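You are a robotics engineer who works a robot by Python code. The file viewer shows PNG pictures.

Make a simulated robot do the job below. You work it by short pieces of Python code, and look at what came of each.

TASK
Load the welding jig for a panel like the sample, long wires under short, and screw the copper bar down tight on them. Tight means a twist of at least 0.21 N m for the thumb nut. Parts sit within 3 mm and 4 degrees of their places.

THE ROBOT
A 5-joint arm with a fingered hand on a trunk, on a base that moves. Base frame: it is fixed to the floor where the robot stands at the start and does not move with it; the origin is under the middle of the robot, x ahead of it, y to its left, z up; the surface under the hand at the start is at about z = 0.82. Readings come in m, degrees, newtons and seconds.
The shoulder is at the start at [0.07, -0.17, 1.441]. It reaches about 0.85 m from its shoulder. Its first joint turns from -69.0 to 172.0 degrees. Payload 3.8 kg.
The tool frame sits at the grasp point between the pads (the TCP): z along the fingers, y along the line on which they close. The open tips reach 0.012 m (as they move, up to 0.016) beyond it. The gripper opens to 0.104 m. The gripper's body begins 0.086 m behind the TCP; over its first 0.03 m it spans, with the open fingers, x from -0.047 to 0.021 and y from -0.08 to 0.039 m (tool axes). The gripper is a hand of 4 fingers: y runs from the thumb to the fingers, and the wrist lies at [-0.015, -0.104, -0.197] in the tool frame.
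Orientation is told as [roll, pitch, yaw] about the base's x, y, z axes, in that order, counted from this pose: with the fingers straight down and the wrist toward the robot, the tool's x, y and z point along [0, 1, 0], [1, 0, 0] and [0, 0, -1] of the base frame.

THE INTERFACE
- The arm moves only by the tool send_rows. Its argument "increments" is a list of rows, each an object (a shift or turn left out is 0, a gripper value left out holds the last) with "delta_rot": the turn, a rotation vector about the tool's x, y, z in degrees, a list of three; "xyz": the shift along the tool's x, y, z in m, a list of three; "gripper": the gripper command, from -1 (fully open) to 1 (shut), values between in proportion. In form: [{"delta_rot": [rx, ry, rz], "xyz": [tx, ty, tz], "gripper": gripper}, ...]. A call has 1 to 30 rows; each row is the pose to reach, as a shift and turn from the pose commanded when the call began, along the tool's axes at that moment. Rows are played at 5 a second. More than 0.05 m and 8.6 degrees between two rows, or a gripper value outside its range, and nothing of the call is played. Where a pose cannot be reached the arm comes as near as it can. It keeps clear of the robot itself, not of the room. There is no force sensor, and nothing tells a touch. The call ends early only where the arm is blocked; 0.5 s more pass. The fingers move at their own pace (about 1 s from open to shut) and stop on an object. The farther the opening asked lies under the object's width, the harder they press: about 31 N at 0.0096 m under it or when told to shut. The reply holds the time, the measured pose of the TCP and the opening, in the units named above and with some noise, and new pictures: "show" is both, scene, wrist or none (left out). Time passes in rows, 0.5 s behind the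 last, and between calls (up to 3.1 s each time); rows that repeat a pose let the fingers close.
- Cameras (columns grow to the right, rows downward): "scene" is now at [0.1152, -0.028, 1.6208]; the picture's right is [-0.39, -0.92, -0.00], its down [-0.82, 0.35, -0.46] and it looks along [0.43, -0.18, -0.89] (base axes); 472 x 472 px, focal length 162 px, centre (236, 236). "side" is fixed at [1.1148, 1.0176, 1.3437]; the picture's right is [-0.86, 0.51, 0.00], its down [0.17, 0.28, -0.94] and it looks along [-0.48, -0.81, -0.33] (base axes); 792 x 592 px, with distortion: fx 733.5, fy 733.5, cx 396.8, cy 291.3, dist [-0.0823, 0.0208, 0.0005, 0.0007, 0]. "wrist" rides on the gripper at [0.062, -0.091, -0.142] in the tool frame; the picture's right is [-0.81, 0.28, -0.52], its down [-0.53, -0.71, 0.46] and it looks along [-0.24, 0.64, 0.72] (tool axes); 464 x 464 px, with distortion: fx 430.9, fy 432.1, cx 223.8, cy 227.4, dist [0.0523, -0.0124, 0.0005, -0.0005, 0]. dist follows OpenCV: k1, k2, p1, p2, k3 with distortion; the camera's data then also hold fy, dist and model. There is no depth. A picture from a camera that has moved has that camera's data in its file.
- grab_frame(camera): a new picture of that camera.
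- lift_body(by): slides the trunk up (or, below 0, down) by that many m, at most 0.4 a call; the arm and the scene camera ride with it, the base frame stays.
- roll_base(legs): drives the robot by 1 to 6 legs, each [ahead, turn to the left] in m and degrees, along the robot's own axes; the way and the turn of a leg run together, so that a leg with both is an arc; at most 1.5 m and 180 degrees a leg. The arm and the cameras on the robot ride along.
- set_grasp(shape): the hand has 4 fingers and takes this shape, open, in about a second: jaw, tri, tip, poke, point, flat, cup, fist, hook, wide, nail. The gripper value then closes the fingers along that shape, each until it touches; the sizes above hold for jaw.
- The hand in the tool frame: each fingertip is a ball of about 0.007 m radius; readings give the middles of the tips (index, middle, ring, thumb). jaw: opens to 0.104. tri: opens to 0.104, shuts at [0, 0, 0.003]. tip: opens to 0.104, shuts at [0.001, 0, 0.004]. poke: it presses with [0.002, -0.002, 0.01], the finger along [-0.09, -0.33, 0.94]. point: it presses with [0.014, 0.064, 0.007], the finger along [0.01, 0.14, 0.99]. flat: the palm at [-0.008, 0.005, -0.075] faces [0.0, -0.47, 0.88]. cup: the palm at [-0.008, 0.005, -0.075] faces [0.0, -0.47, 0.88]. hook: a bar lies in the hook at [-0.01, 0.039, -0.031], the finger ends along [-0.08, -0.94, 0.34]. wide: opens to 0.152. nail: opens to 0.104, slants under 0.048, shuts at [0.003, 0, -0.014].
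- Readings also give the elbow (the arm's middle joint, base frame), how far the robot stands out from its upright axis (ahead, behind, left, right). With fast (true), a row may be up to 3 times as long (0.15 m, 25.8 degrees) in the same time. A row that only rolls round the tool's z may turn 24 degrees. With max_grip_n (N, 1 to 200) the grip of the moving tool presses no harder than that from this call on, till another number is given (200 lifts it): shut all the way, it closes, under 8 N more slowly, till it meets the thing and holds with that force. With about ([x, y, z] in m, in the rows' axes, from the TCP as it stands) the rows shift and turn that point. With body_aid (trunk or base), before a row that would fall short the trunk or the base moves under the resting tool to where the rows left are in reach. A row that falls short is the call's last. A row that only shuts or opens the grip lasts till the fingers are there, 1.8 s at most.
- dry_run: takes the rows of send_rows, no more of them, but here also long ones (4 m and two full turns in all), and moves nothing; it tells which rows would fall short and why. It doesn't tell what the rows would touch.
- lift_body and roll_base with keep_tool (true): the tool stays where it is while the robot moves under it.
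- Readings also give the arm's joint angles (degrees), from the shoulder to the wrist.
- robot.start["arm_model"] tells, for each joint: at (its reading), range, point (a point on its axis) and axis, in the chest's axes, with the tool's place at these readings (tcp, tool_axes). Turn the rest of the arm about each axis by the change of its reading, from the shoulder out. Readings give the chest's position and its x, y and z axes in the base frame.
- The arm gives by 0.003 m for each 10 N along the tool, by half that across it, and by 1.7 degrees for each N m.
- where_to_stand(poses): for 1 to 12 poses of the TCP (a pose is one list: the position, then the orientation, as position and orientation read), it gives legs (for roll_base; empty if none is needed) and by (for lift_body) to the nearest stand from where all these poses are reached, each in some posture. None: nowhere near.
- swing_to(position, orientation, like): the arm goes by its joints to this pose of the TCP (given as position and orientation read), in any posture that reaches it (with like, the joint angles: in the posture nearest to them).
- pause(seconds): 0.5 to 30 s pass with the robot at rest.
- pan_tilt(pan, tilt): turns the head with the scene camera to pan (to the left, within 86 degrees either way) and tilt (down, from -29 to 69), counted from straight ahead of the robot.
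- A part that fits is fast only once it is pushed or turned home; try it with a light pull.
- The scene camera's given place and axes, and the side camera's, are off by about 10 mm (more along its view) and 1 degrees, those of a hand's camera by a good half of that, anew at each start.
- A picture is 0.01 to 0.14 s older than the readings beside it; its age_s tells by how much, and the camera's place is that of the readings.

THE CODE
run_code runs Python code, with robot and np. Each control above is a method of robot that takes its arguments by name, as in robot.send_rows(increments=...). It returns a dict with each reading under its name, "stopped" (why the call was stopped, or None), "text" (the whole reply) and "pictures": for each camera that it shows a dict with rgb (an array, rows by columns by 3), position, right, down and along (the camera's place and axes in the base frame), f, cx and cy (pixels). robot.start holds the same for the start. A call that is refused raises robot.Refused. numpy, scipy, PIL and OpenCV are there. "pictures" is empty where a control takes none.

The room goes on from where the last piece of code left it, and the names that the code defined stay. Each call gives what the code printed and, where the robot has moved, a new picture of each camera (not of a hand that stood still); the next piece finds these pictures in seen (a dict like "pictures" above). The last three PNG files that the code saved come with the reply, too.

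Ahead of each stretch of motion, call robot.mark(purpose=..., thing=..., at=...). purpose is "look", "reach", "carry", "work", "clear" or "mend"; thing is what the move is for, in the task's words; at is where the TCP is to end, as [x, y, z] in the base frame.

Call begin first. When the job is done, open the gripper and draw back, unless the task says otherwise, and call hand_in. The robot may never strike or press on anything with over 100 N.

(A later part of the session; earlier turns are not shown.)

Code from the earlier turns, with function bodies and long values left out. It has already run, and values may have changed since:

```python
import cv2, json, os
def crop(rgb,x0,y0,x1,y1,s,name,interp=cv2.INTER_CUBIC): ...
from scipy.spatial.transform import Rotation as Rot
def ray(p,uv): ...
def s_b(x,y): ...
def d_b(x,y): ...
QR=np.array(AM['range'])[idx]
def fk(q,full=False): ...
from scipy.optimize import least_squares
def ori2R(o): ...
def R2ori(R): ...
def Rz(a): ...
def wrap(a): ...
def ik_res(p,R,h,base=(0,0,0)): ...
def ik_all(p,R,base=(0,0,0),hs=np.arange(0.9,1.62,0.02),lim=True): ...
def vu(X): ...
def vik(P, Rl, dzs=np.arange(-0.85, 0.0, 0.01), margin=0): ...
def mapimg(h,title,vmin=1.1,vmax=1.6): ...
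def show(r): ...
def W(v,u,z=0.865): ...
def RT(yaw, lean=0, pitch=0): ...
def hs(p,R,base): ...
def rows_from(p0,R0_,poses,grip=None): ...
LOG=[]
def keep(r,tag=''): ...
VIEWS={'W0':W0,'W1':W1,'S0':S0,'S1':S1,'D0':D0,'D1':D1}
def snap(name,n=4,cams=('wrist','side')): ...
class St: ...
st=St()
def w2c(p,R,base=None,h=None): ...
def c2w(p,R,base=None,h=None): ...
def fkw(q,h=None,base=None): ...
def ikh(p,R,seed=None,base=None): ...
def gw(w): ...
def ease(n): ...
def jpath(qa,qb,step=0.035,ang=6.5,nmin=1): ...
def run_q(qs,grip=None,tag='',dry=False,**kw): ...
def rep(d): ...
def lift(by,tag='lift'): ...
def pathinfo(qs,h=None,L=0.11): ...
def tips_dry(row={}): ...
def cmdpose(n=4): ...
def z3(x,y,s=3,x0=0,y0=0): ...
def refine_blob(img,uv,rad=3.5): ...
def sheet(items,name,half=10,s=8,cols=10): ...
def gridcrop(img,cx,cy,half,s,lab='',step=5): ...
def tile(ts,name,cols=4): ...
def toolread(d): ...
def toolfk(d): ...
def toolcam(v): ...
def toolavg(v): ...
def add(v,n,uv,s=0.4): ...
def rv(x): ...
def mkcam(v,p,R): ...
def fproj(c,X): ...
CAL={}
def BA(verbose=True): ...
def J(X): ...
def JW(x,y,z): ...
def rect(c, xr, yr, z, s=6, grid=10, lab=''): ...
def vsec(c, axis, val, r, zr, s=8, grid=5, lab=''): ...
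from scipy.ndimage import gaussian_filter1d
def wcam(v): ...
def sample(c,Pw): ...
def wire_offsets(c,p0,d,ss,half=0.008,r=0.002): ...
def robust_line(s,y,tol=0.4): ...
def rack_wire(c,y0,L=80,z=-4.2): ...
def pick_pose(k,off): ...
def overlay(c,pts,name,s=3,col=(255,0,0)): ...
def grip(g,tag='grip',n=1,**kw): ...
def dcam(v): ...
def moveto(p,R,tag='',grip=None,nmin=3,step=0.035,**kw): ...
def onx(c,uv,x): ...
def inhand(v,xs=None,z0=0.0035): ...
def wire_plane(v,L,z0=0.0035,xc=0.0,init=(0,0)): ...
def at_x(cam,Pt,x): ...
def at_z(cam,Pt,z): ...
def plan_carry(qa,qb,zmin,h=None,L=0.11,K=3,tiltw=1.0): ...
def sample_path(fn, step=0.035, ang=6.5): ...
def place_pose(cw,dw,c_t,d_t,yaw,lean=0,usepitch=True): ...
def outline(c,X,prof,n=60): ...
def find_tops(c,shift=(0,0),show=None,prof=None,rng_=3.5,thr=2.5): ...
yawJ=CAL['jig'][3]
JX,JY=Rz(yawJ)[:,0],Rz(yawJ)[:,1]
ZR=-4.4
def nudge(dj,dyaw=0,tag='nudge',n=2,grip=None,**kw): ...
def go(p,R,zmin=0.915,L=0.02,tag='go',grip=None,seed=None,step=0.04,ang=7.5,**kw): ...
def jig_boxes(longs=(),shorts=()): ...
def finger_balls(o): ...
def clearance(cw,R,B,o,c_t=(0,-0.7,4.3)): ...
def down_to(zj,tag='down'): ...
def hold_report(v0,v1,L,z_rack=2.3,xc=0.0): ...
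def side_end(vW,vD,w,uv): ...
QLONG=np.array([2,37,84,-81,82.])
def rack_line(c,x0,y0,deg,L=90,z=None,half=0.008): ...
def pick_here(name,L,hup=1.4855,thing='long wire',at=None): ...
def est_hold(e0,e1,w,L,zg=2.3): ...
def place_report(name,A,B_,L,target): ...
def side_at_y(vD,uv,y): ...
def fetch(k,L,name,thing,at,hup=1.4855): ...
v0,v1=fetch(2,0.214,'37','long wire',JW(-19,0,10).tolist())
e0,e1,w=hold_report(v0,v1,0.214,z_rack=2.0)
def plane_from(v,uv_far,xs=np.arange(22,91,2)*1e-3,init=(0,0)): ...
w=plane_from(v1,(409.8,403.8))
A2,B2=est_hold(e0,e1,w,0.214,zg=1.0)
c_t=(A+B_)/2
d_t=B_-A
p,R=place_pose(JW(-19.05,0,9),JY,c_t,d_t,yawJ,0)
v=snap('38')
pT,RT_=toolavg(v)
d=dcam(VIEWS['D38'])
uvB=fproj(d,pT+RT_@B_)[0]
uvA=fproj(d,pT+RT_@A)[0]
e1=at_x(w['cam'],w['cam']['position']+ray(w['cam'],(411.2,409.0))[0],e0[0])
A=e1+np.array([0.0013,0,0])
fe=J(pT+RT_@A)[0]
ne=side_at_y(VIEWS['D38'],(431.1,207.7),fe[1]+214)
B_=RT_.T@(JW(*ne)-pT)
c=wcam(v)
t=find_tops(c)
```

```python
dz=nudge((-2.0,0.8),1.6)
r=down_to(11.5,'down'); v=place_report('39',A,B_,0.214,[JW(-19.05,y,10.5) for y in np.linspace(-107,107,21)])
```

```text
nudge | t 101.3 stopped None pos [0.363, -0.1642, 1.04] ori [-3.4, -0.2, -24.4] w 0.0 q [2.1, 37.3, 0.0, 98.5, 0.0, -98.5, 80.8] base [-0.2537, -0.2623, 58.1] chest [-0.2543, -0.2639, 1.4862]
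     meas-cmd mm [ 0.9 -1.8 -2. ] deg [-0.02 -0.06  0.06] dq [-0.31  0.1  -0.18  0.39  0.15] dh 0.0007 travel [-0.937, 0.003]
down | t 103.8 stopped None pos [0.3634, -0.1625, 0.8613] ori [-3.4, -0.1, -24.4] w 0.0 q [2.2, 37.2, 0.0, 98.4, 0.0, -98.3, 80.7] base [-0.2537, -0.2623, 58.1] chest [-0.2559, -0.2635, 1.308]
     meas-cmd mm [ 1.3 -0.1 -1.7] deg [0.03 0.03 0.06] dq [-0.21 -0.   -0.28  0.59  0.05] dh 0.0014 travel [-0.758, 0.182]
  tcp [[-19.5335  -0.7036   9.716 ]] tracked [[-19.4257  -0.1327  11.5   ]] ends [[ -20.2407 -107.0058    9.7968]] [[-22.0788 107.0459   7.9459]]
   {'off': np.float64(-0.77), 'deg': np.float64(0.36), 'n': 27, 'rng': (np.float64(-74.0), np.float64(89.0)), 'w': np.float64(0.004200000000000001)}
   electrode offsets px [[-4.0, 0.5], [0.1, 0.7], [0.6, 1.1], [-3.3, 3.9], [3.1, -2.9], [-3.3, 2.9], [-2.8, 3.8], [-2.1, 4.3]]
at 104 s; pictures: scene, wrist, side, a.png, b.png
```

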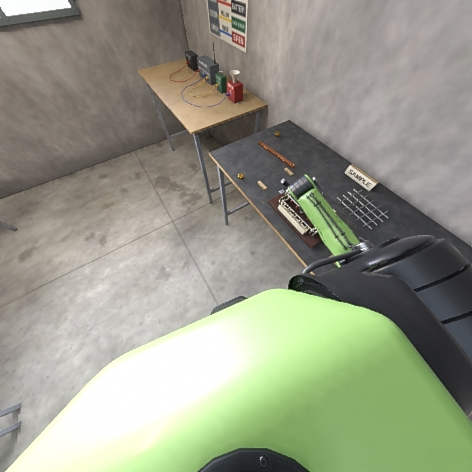

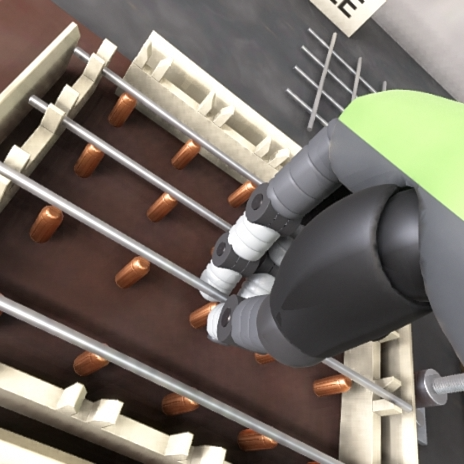

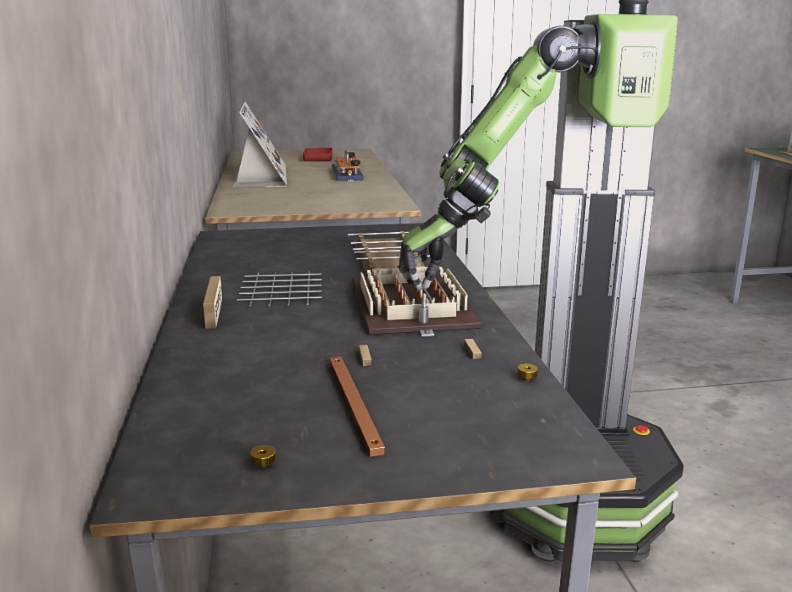

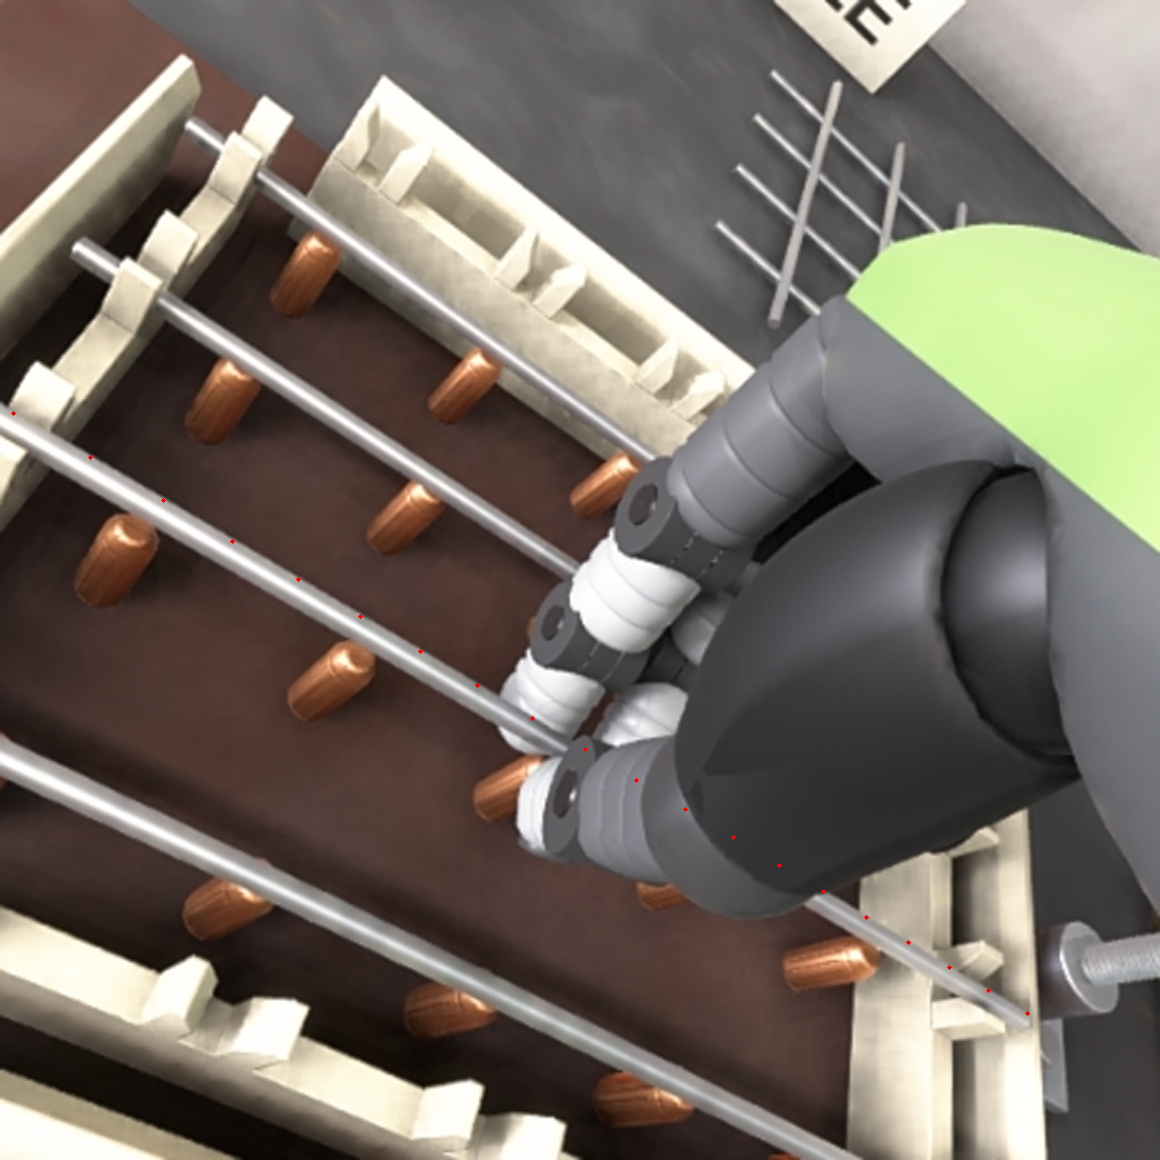

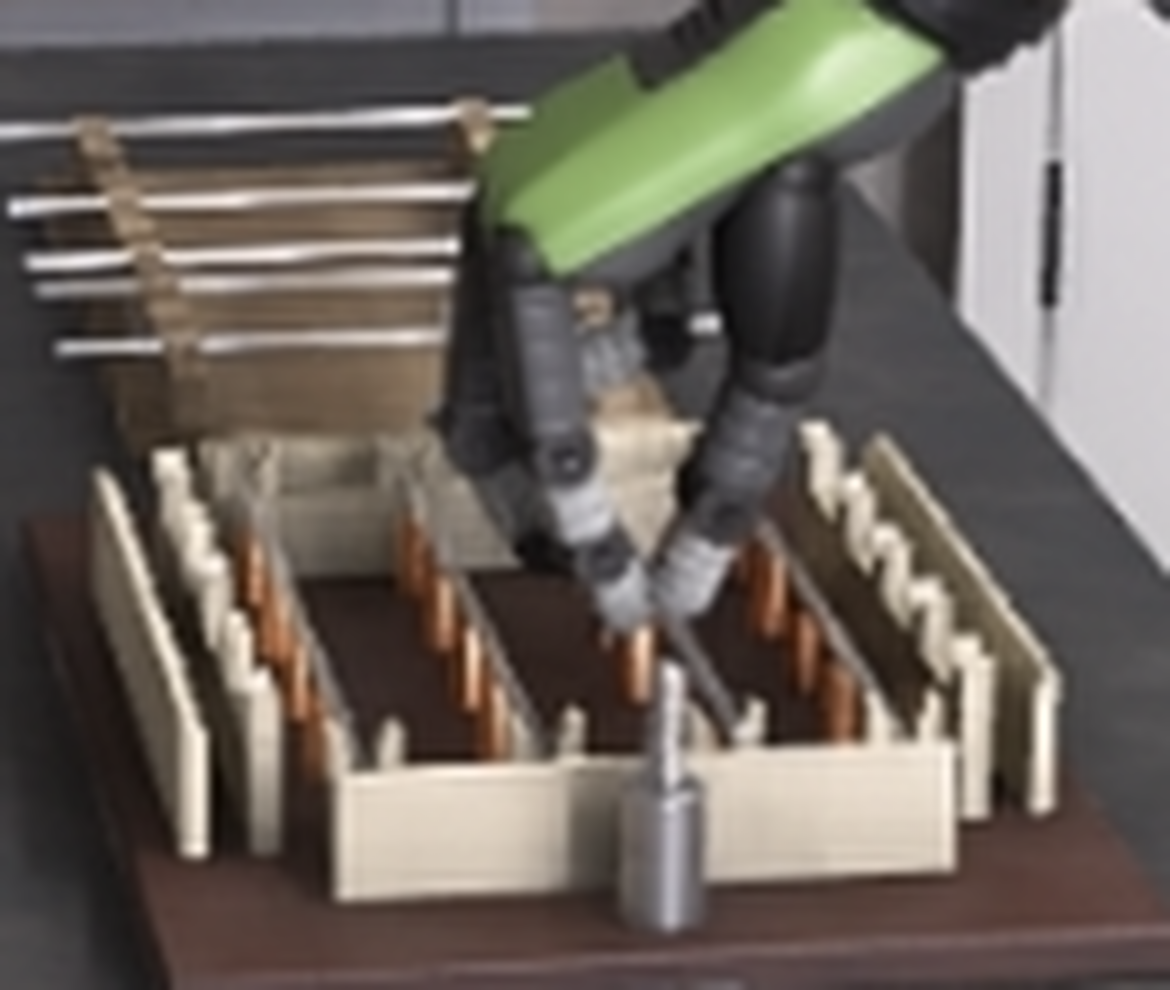

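```python
robot.mark(purpose='clear',thing='long wire',at=JW(-19,0,165).tolist())
r=grip(gw(0.012),'release'); W40=snap('40')
r=lift(1.465-st.h,'up'); W41=snap('41')
overlay(wcam(W40),[JW(x,y,2) for y in np.arange(-107,108,10.7) for x in(-57.15,-19.05,19.05,57.15)],'a.png',s=2.5); crop(VIEWS['D41']['rgb'],350,220,480,330,9,'b.png',cv2.INTER_LANCZOS4);
```

```text
release | t 105.2 stopped None pos [0.3625, -0.1634, 0.8602] ori [-3.4, -0.1, -24.4] w 0.0096 q [2.2, 37.2, 0.0, 98.3, 0.0, -98.3, 80.8] base [-0.2537, -0.2623, 58.1] chest [-0.2558, -0.2635, 1.308]
     meas-cmd mm [ 0.4 -1.  -2.8] deg [0.03 0.03 0.06] dq [-0.21 -0.   -0.38  0.59  0.15] dh 0.0014 travel [-0.758, 0.182]
     tips [0.0089, 0.0134, 0.0043] [-0.0001, -0.0137, 0.0027]
up | t 107.6 stopped None pos [0.3626, -0.1629, 1.0191] ori [-3.5, -0.2, -24.5] w 0.0096 q [2.2, 37.4, 0.0, 98.7, 0.0, -98.8, 80.7] base [-0.2537, -0.2623, 58.1] chest [-0.2539, -0.2633, 1.4618]
     meas-cmd mm [ 0.5 -0.5 -2.4] deg [-0.11 -0.02 -0.04] dq [-0.21  0.2   0.02  0.09  0.05] dh -0.0032 travel [-0.916, 0.024]
at 108 s; pictures: scene, wrist, side, a.png, b.png
```

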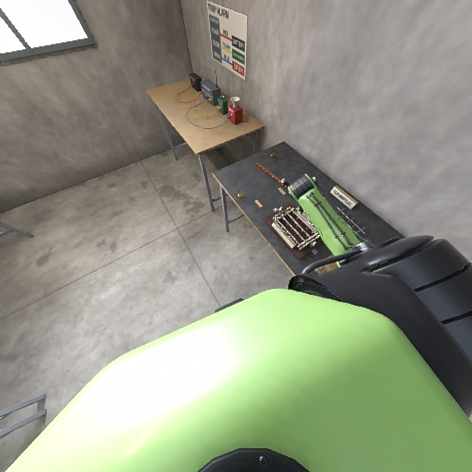

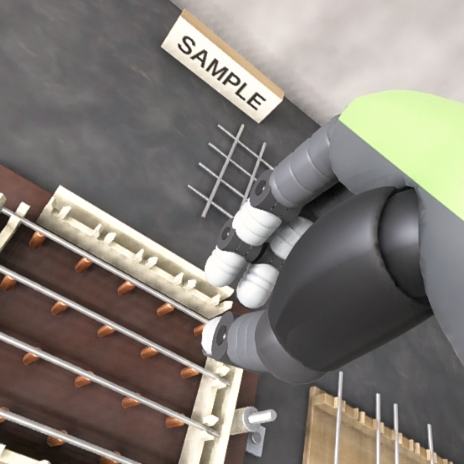

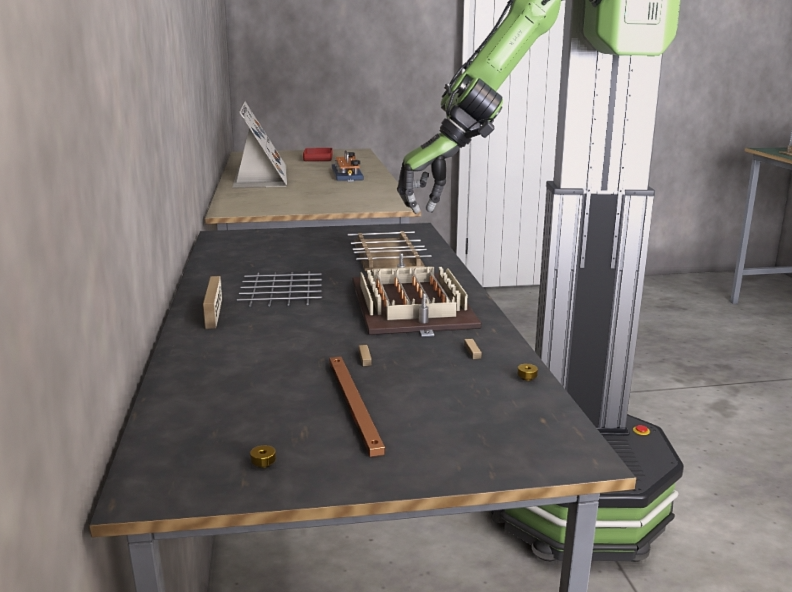

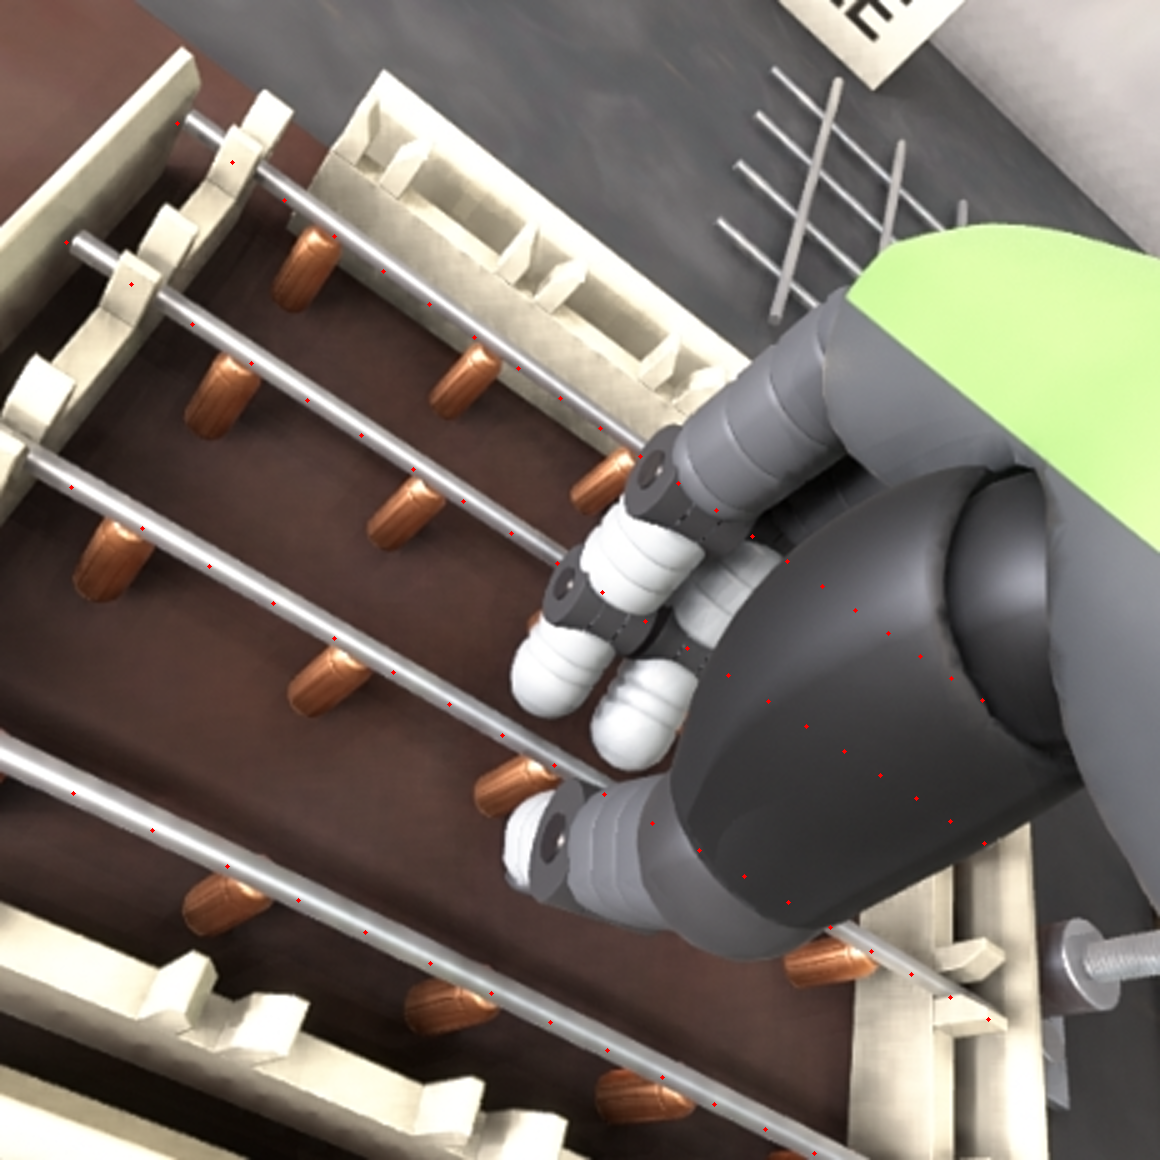

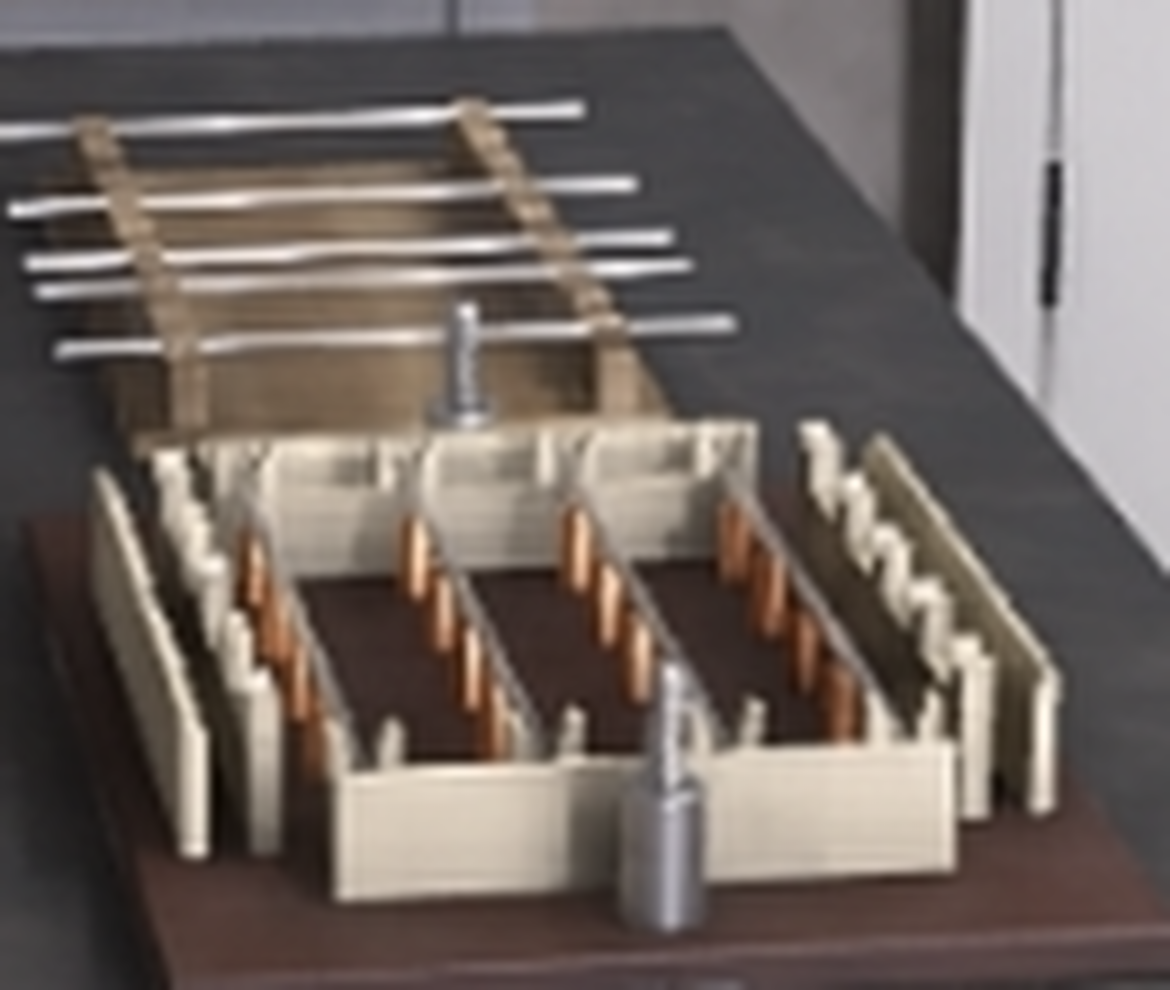

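```python
p_,R_,tp=cmdpose(2); print('cmd',J(p_),R2ori(R_),'mine',J(fkw(st.q)[0]),R2ori(fkw(st.q)[1]))
ZG=ZR+2.25
def wire_plane2(v,L,xc=0.0,A=None,B=None):
    """line through both visible parts of the held wire, and the rays to both ends"""
    ctv=mkcam(v,CAL['mp'],CAL['mR']); z0=0.0035; v0_=np.array([0,0,z0])-ctv['position']; n=np.cross([1,0,0],v0_); n/=np.linalg.norm(n)
    xs=np.r_[np.arange(22,L*500-5,2),np.arange(-L*500+4,-67,1.5)]*1e-3
    o=[k for k in wire_offsets(ctv,np.array([0,0,z0]),np.array([1.,0,0]),xs,half=0.012) if k[2]>1.5]
    s=np.array([k[0] for k in o])*1e3; y=np.array([k[1] for k in o])*1e3; best=None
    for i in np.where(s>0)[0]:
        for j in np.where(s<0)[0]:
            k=(y[j]-y[i])/(s[j]-s[i]); m=np.abs(y-y[i]-k*(s-s[i]))<0.35; sc=(m&(s>0)).sum()+2*(m&(s<0)).sum()
            if best is None or sc>best[0]: best=(sc,m)
    m=best[1]; co=np.polyfit(s[m],y[m],1); P=lambda x: np.array([x,0,z0])+n*(co[1]*1e-3+co[0]*x)
    out={'P':P,'n':(int((m&(s>0)).sum()),int((m&(s<0)).sum())),'co':co,'cam':ctv}
    for key,x0,sg in(('far',xc-L/2,-1),('near',xc+L/2,1)):
        xx=np.arange(x0-0.009,x0+0.007,0.0001); im=sample(ctv,np.array([[P(x)+n*a for x in xx] for a in(-.0006,0,.0006)]))
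        g=np.nan_to_num((im[...,2]*1.5-0.5*im[...,0]).mean(0),nan=255); dg=gaussian_filter1d(g,4,order=1)*(-sg); k=dg.argmax(); out[key]=P(xx[k]); out[key+'_s']=round(float(dg[k]),1)
    return out
def short_hold(v0,v1,ref=None,L=0.175,img='a.png'):
    if ref is None:
        w0=wire_plane2(v0,L); zr=(ZG-ZR)*1e-3; ref=(at_z(w0['cam'],w0['far'],zr),at_z(w0['cam'],w0['near'],zr)); print('  on rack',ref[0]*1e3,ref[1]*1e3,w0['n'],w0['far_s'],w0['near_s'])
    w=wire_plane2(v1,L); A=at_x(w['cam'],w['far'],ref[0][0]); Bn=at_x(w['cam'],w['near'],ref[1][0]); print('  in hand',A*1e3,Bn*1e3,w['n'],w['far_s'],w['near_s'],'mid',(A+Bn)*500)
    tile([gridcrop(v1['rgb'],*fproj(w['cam'],w[k])[0],10,12,k) for k in('near','far')]+[gridcrop(v0['rgb'],*fproj(w['cam'],e)[0],10,12,'rack') for e in ref[::-1]],'c.png',4)
    return ref,w,A,Bn
v0,v1=fetch(1,0.175,'42','short wire',JW(0,76,14).tolist(),hup=1.465)
ref,w,A,B_=short_hold(v0,v1)
crop(VIEWS['D42b']['rgb'],330,190,460,270,10,'b.png',cv2.INTER_LANCZOS4);
```

```text
cmd [[-19.116   -1.2276 167.9752]] [ -3.5377  -0.2466 -24.4062] mine [[-19.4257  -0.1327 169.9385]] [ -3.4118  -0.1368 -24.4557]
rows 18 min z 0.9148 end [ 0.419  -0.2521  0.9182] h 1.3962 q [-56.  65.  76.  21.  57.]
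over1 | t 111.7 stopped None pos [0.2937, -0.3921, 0.9154] ori [-0.3, 0.1, 68.2] w 0.0103 q [-56.2, 64.8, 0.0, 75.9, 0.0, 20.5, 56.4] base [-0.2537, -0.2623, 58.1] chest [-0.2549, -0.2647, 1.4648]
     meas-cmd mm [-0.4 -1.4 -2.8] deg [-0.2  -0.24 -0.13] dq [ 0.08 -0.24 -0.03 -0.29 -0.38] dh -0.0002 travel [-0.916, 0.024]
  tcp [   0.2588 -239.0276   64.4097] wire [-237.2    -0.16   41.  ] wire-tcp 1.83
down | t 113.0 stopped None pos [0.2941, -0.3914, 0.8463] ori [-0.3, 0.1, 68.3] w 0.0103 q [-56.3, 65.0, 0.0, 75.8, 0.0, 20.6, 56.6] base [-0.2537, -0.2623, 58.1] chest [-0.2555, -0.2653, 1.3956]
     meas-cmd mm [ 0.  -0.7 -3.1] deg [-0.2  -0.24 -0.03] dq [-0.02 -0.04 -0.13 -0.19 -0.18] dh -0.0006 travel [-0.847, 0.093]
  before [[   0.7543 -239.5385   -4.3235]] {'off': np.float64(-3.17), 'deg': np.float64(-0.42), 'n': 21, 'rng': (np.float64(-89.0), np.float64(68.0)), 'w': np.float64(0.0035)}
Traceback (most recent call last):
  File "code75", line 26, in <module>
    v0,v1=fetch(1,0.175,'42','short wire',JW(0,76,14).tolist(),hup=1.465)
          ~~~~~^^^^^^^^^^^^^^^^^^^^^^^^^^^^^^^^^^^^^^^^^^^^^^^^^^^^^^^^^^
  File "code68", line 9, in fetch
    return pick_here(name,L,hup,thing,at)
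  File "code64", line 4, in pick_here
    assert -2.6<i0['off']<0.6,'wire not where expected'
           ^^^^^^^^^^^^^^^^^^
AssertionError: wire not where expected
at 113 s; pictures: scene, wrist, side
```

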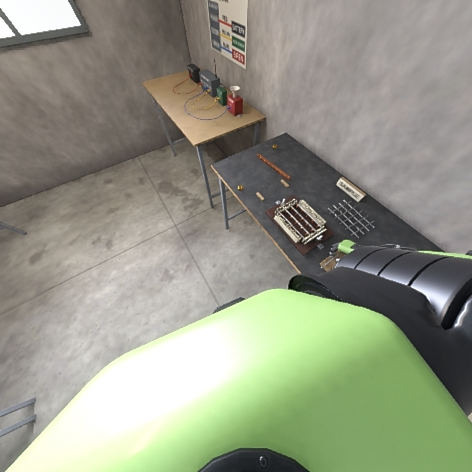

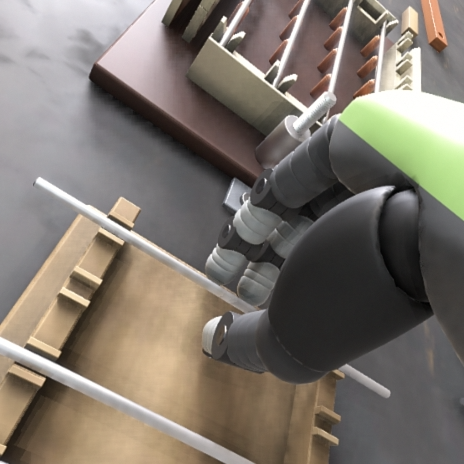

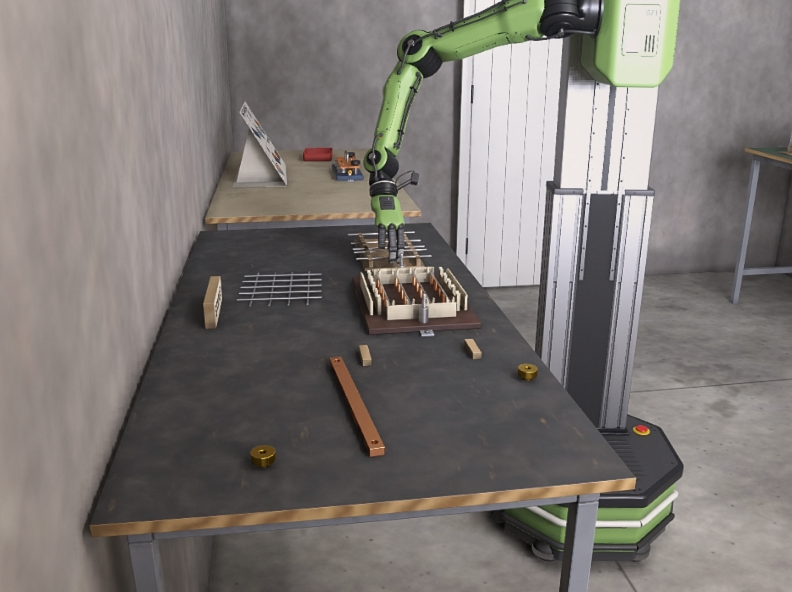

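```python
def q_for(p,R,seed,wpos=1000,wrot=(30,30,30),h=None):
    def f(q):
        pp,RR=fkw(q,h); return np.r_[(pp-p)*wpos,Rot.from_matrix(R.T@RR).as_rotvec()*np.array(wrot)]
    return least_squares(f,seed,method='lm').x
def shift3(dj,dyaw=0,tag='shift',n=2,grip=None,**kw):
    p,R=fkw(st.q); p2=p+Rz(yawJ)@np.array(dj)*1e-3; R2=Rz(dyaw)@R; qa=q_for(p2,R2,st.q,wrot=(15,30,30))
    print('  shift: tilt cost',np.round(np.degrees(Rot.from_matrix(R2.T@fkw(qa)[1]).as_rotvec()),2))
    return run_q([st.q+(qa-st.q)*t for t in np.linspace(0,1,n+1)[1:]],grip=grip,tag=tag,**kw)
def short_on_rack(v,Ls=0.1762):
    """wire's place in the tool frame from both its ends, given that it lies level"""
    w=wire_plane2(v,0.175); Rt=toolavg(v)[1]; up=Rt.T@np.array([0,0,1.]); cp=w['cam']['position']
    a=(w['far']-cp)/((w['far']-cp)@-up); b=(w['near']-cp)/((w['near']-cp)@-up); k=Ls/np.linalg.norm(a-b)
    return cp+a*k,cp+b*k,w
va=VIEWS['W42a']; a,b,w=short_on_rack(va); print(a*1e3,b*1e3,(a+b)*500,w['n'],w['far_s'],w['near_s'])
r=shift3((0,1.9,2.0)); v0=snap('43a'); print(J(toolavg(v0)[0]),inhand(v0)); a,b,w=short_on_rack(v0); print(a*1e3,b*1e3,(a+b)*500,w['n'],w['far_s'],w['near_s'])
tile([gridcrop(v0['rgb'],*fproj(w['cam'],w[k])[0],10,16,k) for k in('near','far')]+[gridcrop(v0['rgb'],215,300,40,4,'',step=10)],'c.png',3); print(fproj(w['cam'],[w['near'],w['far']]))
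```

```text
[-88.2498   1.8007   1.6101] [87.9464  2.5247  0.6999] [-0.1517  2.1627  1.155 ] (22, 11) 5.6 7.0
  shift: tilt cost [ 0.4   0.17 -0.1 ]
shift | t 113.7 stopped None pos [0.2951, -0.389, 0.8504] ori [-0.1, 0.7, 68.2] w 0.0103 q [-56.7, 65.7, 0.0, 76.5, 0.0, 20.0, 57.5] base [-0.2537, -0.2623, 58.1] chest [-0.2555, -0.2652, 1.3956]
     meas-cmd mm [ 0.3 -0.1 -1. ] deg [-0.38 -0.14 -0.23] dq [-0.03 -0.1   0.04 -0.37 -0.02] dh -0.0006 travel [-0.847, 0.093]
[[   0.4968 -236.9543   -1.7703]] {'off': np.float64(0.25), 'deg': np.float64(0.08), 'n': 23, 'rng': (np.float64(-89.0), np.float64(86.0)), 'w': np.float64(0.0035)}
[-89.2502  -0.1634   3.538 ] [86.9494 -0.5226  3.4274] [-1.1504 -0.343   3.4827] (20, 11) 5.3 8.0
[[ 33.4236 188.8858]
 [387.4366 400.975 ]]
at 114 s; pictures: scene, wrist, side, c.png
```

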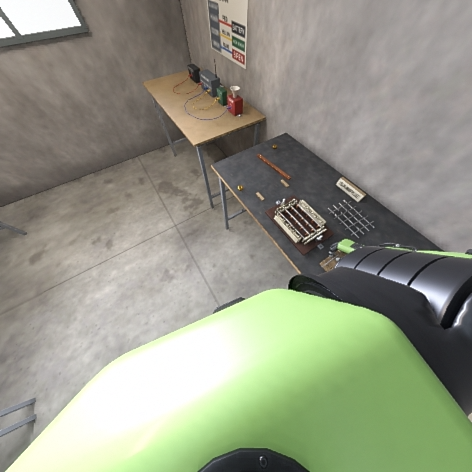

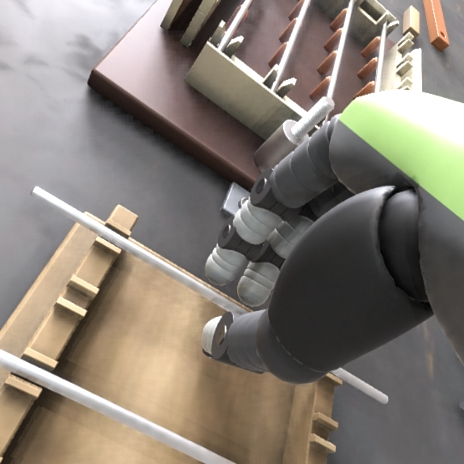

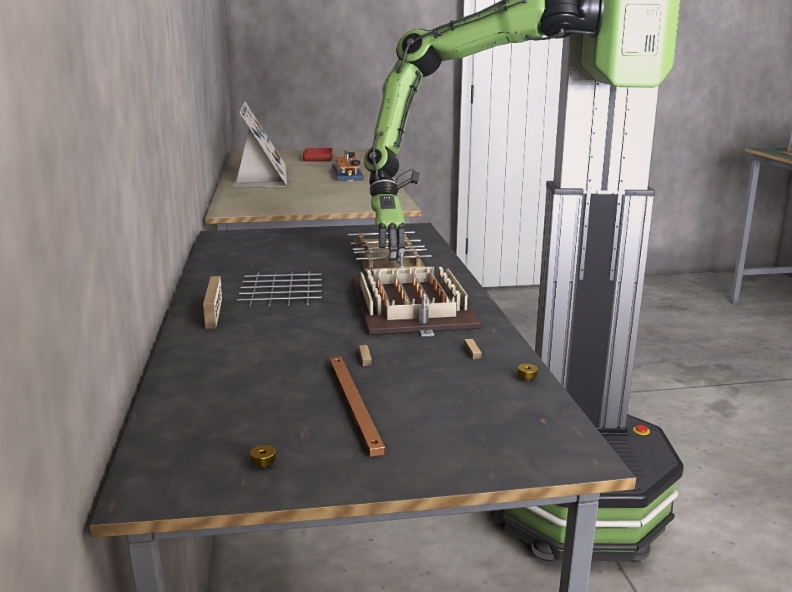

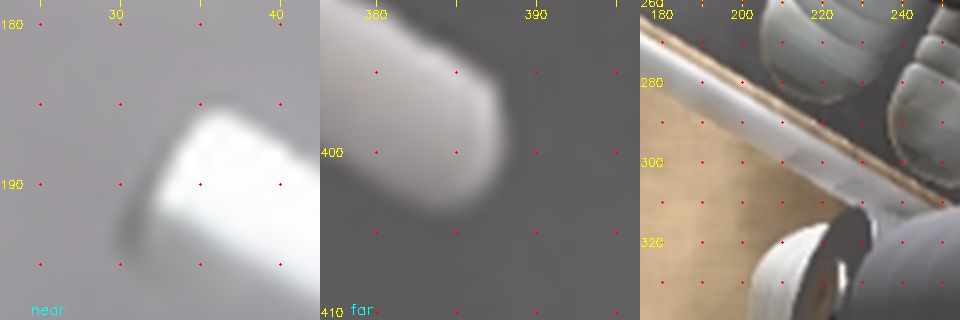

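```python
import inspect
v0=VIEWS['W43a']
from PIL import Image
Image.fromarray(v0['rgb']).resize((928,928),Image.LANCZOS).save('a.png')
print(LOG[-1].keys())
```

```text
dict_keys(['stopped', 'time', 'position', 'orientation', 'gripper_width', 'shape', 'fingertips', 'joint angles', 'elbow', "joints allow a turn about the tool's z of", 'trunk travel left (down, up)', 'robot x, y, heading', 'stands out', 'chest position', 'chest axes', 'head pan, tilt', 'tag', 'cmd'])
at 114 s; pictures: a.png
```

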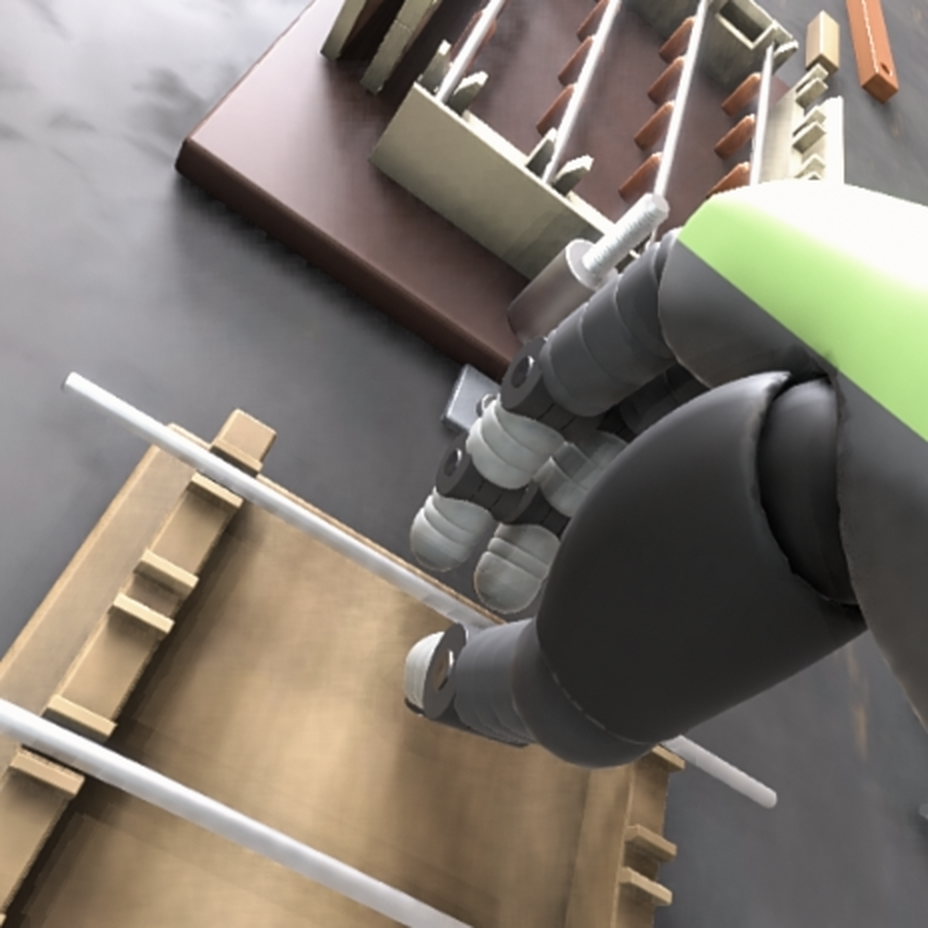

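```python
p,R=fkw(st.q); qa=q_for(p+np.array([0,0,-0.0005]),R,st.q,wrot=(15,30,30))
pc,Rc=fk(st.q); rows=rows_from(pc,Rc,[fk(qa)],None); rows.append(dict(rows[0],gripper=1.0))
r=robot.send_rows(increments=rows,max_grip_n=5); st.q=qa; d=keep(r,'pinch'); rep(d); print(r['fingertips'])
robot.mark(purpose='carry',thing='short wire',at=JW(0,76.2,17).tolist())
r=lift(1.455-st.h,'lift'); print(r['fingertips']); v1=snap('43b'); print(inhand(v1))
ref,w,A,Bn=short_hold(v0,v1)
overlay(mkcam(v1,CAL['mp'],CAL['mR']),[[x*1e-3,0,0.0035] for x in np.linspace(-87.5,87.5,21)],'a.png',s=2)
```

```text
pinch | t 114.8 stopped None pos [0.2954, -0.3891, 0.8504] ori [-0.1, 0.6, 68.2] w 0.0017 q [-56.6, 65.8, 0.0, 76.4, 0.0, 20.1, 57.5] base [-0.2537, -0.2623, 58.1] chest [-0.2553, -0.2654, 1.3956]
     meas-cmd mm [ 0.6 -0.2 -0.5] deg [-0.4  -0.06 -0.19] dq [-0.08  0.21  0.05 -0.34  0.19] dh -0.0006 travel [-0.847, 0.093]
[[0.0084, 0.0067, 0.0045], [-0.0092, 0.0069, 0.0045], [-0.0253, -0.0066, -0.0576], [-0.0002, -0.0084, 0.0028]]
lift | t 116.0 stopped None pos [0.2934, -0.3891, 0.9068] ori [0.1, 0.3, 68.6] w 0.0 q [-56.7, 65.8, 0.0, 76.3, 0.0, 20.6, 57.4] base [-0.2537, -0.2623, 58.1] chest [-0.255, -0.2637, 1.4541]
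     meas-cmd mm [-1.4 -0.2 -2.9] deg [-0.05  0.02  0.2 ] dq [-0.18  0.21 -0.05  0.16  0.09] dh -0.0009 travel [-0.906, 0.034]
[[0.0087, 0.0064, 0.0045], [-0.0092, 0.0069, 0.0045], [-0.0243, -0.0059, -0.0647], [-0.0002, -0.0084, 0.0028]]
{'off': np.float64(0.8), 'deg': np.float64(2.42), 'n': 24, 'rng': (np.float64(-86.0), np.float64(68.0)), 'w': np.float64(0.0041)}
  on rack [-87.8921  -0.9859   2.25  ] [86.7436 -1.2721  2.25  ] (20, 11) 5.3 8.0
  in hand [-87.8921   2.4032   1.8169] [86.7436 -6.0433  2.166 ] (24, 11) 7.0 6.0 mid [-0.5743 -1.8201  1.9914]
at 116 s; pictures: scene, wrist, side, c.png, a.png
```

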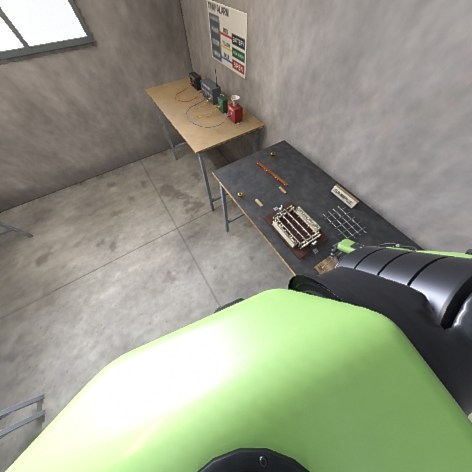

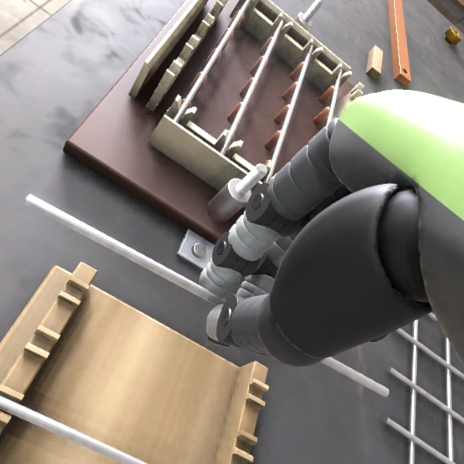

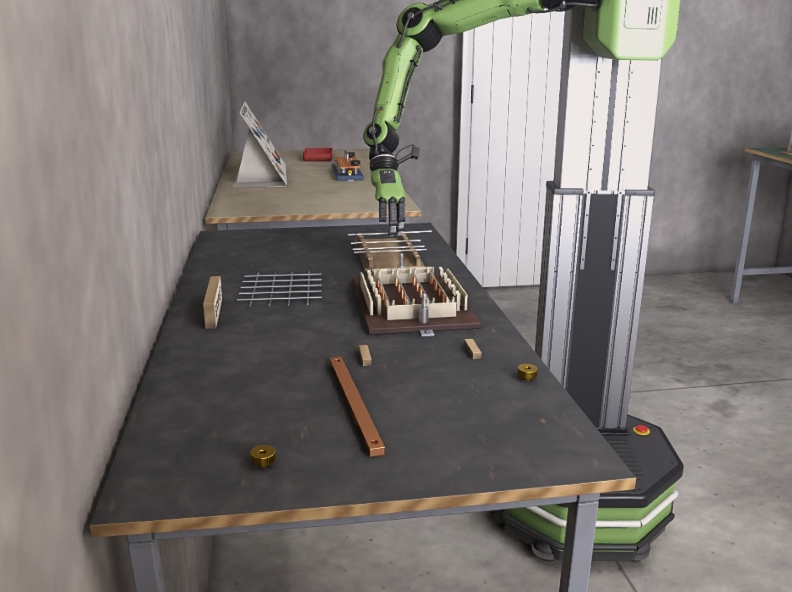

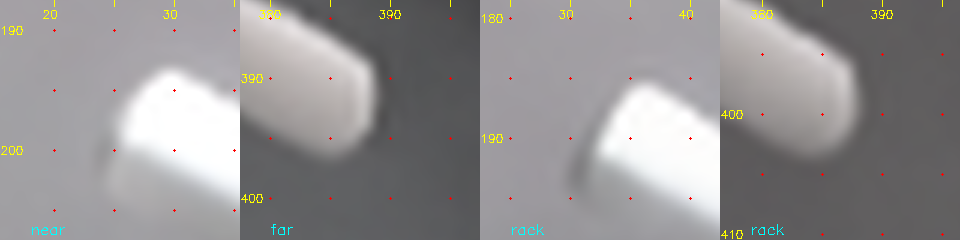

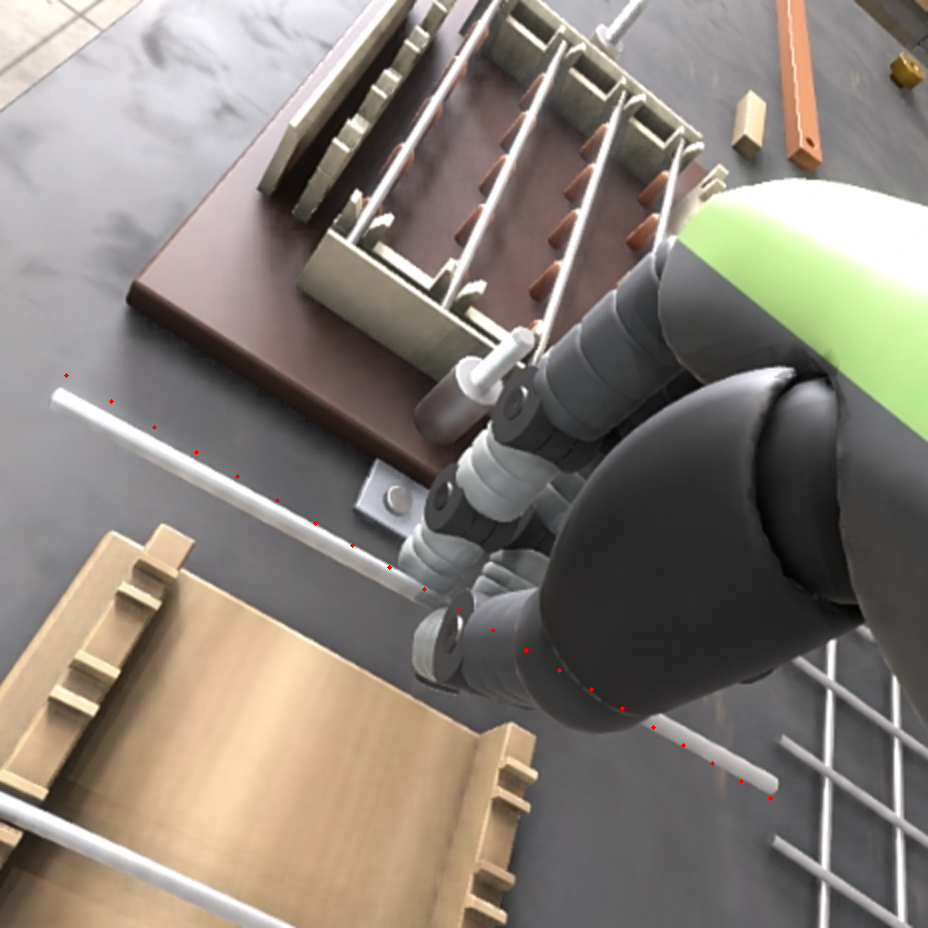

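```python
c_t=(A+Bn)/2; d_t=Bn-A
Bx=jig_boxes(longs=(-57.15,-19.05,19.05,57.15))
for lean in(0,-10,-15,-20,-25):
    p,R=place_pose(JW(0,76.2,13),JX,c_t,d_t,yawJ+90,lean)
    try:
        qb,hb=ikh(p,R,np.array([-33,89,95,2,84.]))
        print(lean,np.round(qb,1),round(hb,4),[[round(clearance((0,76.2,z),R,Bx,o,c_t*1e3),1) for o in(0,0.009,0.013)] for z in(10,13,15)])
    except Exception as e: print(lean,e)
print(QR)
```

```text
0 [-51.  115.4  89.8   5.4 109.5] 1.2069 [[np.float64(-2.9), np.float64(-2.9), np.float64(-2.9)], [np.float64(-1.3), np.float64(-1.3), np.float64(-1.3)], [np.float64(-0.3), np.float64(-0.3), np.float64(-0.3)]]
-10 [-41.9 103.3  93.9   2.2  98.6] 1.1925 [[np.float64(-1.3), np.float64(-1.3), np.float64(-1.3)], [np.float64(-0.2), np.float64(-0.2), np.float64(-0.2)], [np.float64(0.5), np.float64(0.5), np.float64(0.5)]]
-15 [-37.6  96.5  94.8   1.8  92.4] 1.1909 [[np.float64(-0.6), np.float64(-0.6), np.float64(-0.6)], [np.float64(0.2), np.float64(0.2), np.float64(0.2)], [np.float64(0.9), np.float64(0.9), np.float64(0.9)]]
-20 [-33.4  89.1  94.8   2.3  85.7] 1.1941 [[np.float64(-0.2), np.float64(-0.2), np.float64(-0.2)], [np.float64(0.5), np.float64(0.5), np.float64(0.5)], [np.float64(1.4), np.float64(1.4), np.float64(1.4)]]
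-25 [-29.5  81.2  93.5   4.2  78.5] 1.203 [[np.float64(0.2), np.float64(0.2), np.float64(0.2)], [np.float64(1.0), np.float64(1.0), np.float64(1.0)], [np.float64(2.0), np.float64(2.0), np.float64(2.0)]]
[[ -66.  170.]
 [ -23.  147.]
 [   2.  144.]
 [-115.  115.]
 [-172.  172.]]
at 116 s; pictures: none, as the robot has not moved
```

```python
p,R=place_pose(JW(0,76.2,13),JX,c_t,d_t,yawJ+90,-20)
print([[round(float(clearance((0,76.2,z),R,Bx,o,c_t*1e3)),1) for o in(0,3,4.5,6)] for z in(10,12,13,14,15)])
robot.mark(purpose='carry',thing='short wire',at=p.tolist())
hb=go(p,R,zmin=0.92,L=0.09,seed=np.array([-33,89,95,2,84.]),tag='carry')
r=lift(hb+0.024-st.h,'lower')
tg=[JW(x,76.2,6) for x in np.linspace(-87.5,87.5,15)]
v=place_report('44',A,Bn,0.175,tg)
_,w,A2,B2=short_hold(v0,v,ref)
```

```text
[[-0.2, -2.4, -3.3, -3.9], [0.2, -1.8, -2.3, -2.8], [0.5, -1.2, -1.7, -2.0], [0.9, -0.5, -0.9, -1.1], [1.4, 0.2, -0.1, -0.2]]
rows 14 min z 0.9185 end [0.4148 0.0626 1.1279] h 1.1941 q [-33.  89.  95.   2.  86.]
carry | t 119.2 stopped None pos [0.4049, -0.0979, 1.1238] ori [1.1, -19.9, 65.5] w 0.0 q [-33.5, 89.0, 0.0, 95.1, 0.0, 1.9, 85.6] base [-0.2537, -0.2623, 58.1] chest [-0.256, -0.2638, 1.4545]
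     meas-cmd mm [-3.1 -0.5 -4.1] deg [-0.07  0.01 -0.09] dq [-0.08 -0.08  0.34 -0.43 -0.12] dh -0.0005 travel [-0.906, 0.034]
lower | t 122.5 stopped None pos [0.4058, -0.0969, 0.8881] ori [1.1, -19.9, 65.5] w 0.0 q [-33.5, 88.8, 0.0, 95.0, 0.0, 2.0, 85.4] base [-0.2537, -0.2623, 58.1] chest [-0.2558, -0.2642, 1.218]
     meas-cmd mm [-2.2  0.5 -2.9] deg [-0.07  0.01 -0.09] dq [-0.08 -0.28  0.24 -0.33 -0.32] dh -0.0001 travel [-0.669, 0.271]
  tcp [[-3.0094 76.1818 37.2453]] tracked [[-0.4817 77.2528 39.5036]] ends [[84.8951 75.0655 34.8664]] [[-89.9449  75.1862  34.6207]]
   {'off': np.float64(0.66), 'deg': np.float64(2.24), 'n': 20, 'rng': (np.float64(-86.0), np.float64(86.0)), 'w': np.float64(0.004)}
  in hand [-87.8921   1.696    0.9317] [86.7436 -3.6612  5.3852] (15, 11) 3.1 5.3 mid [-0.5743 -0.9826  3.1584]
at 122 s; pictures: scene, wrist, side, a.png, b.png, c.png
```

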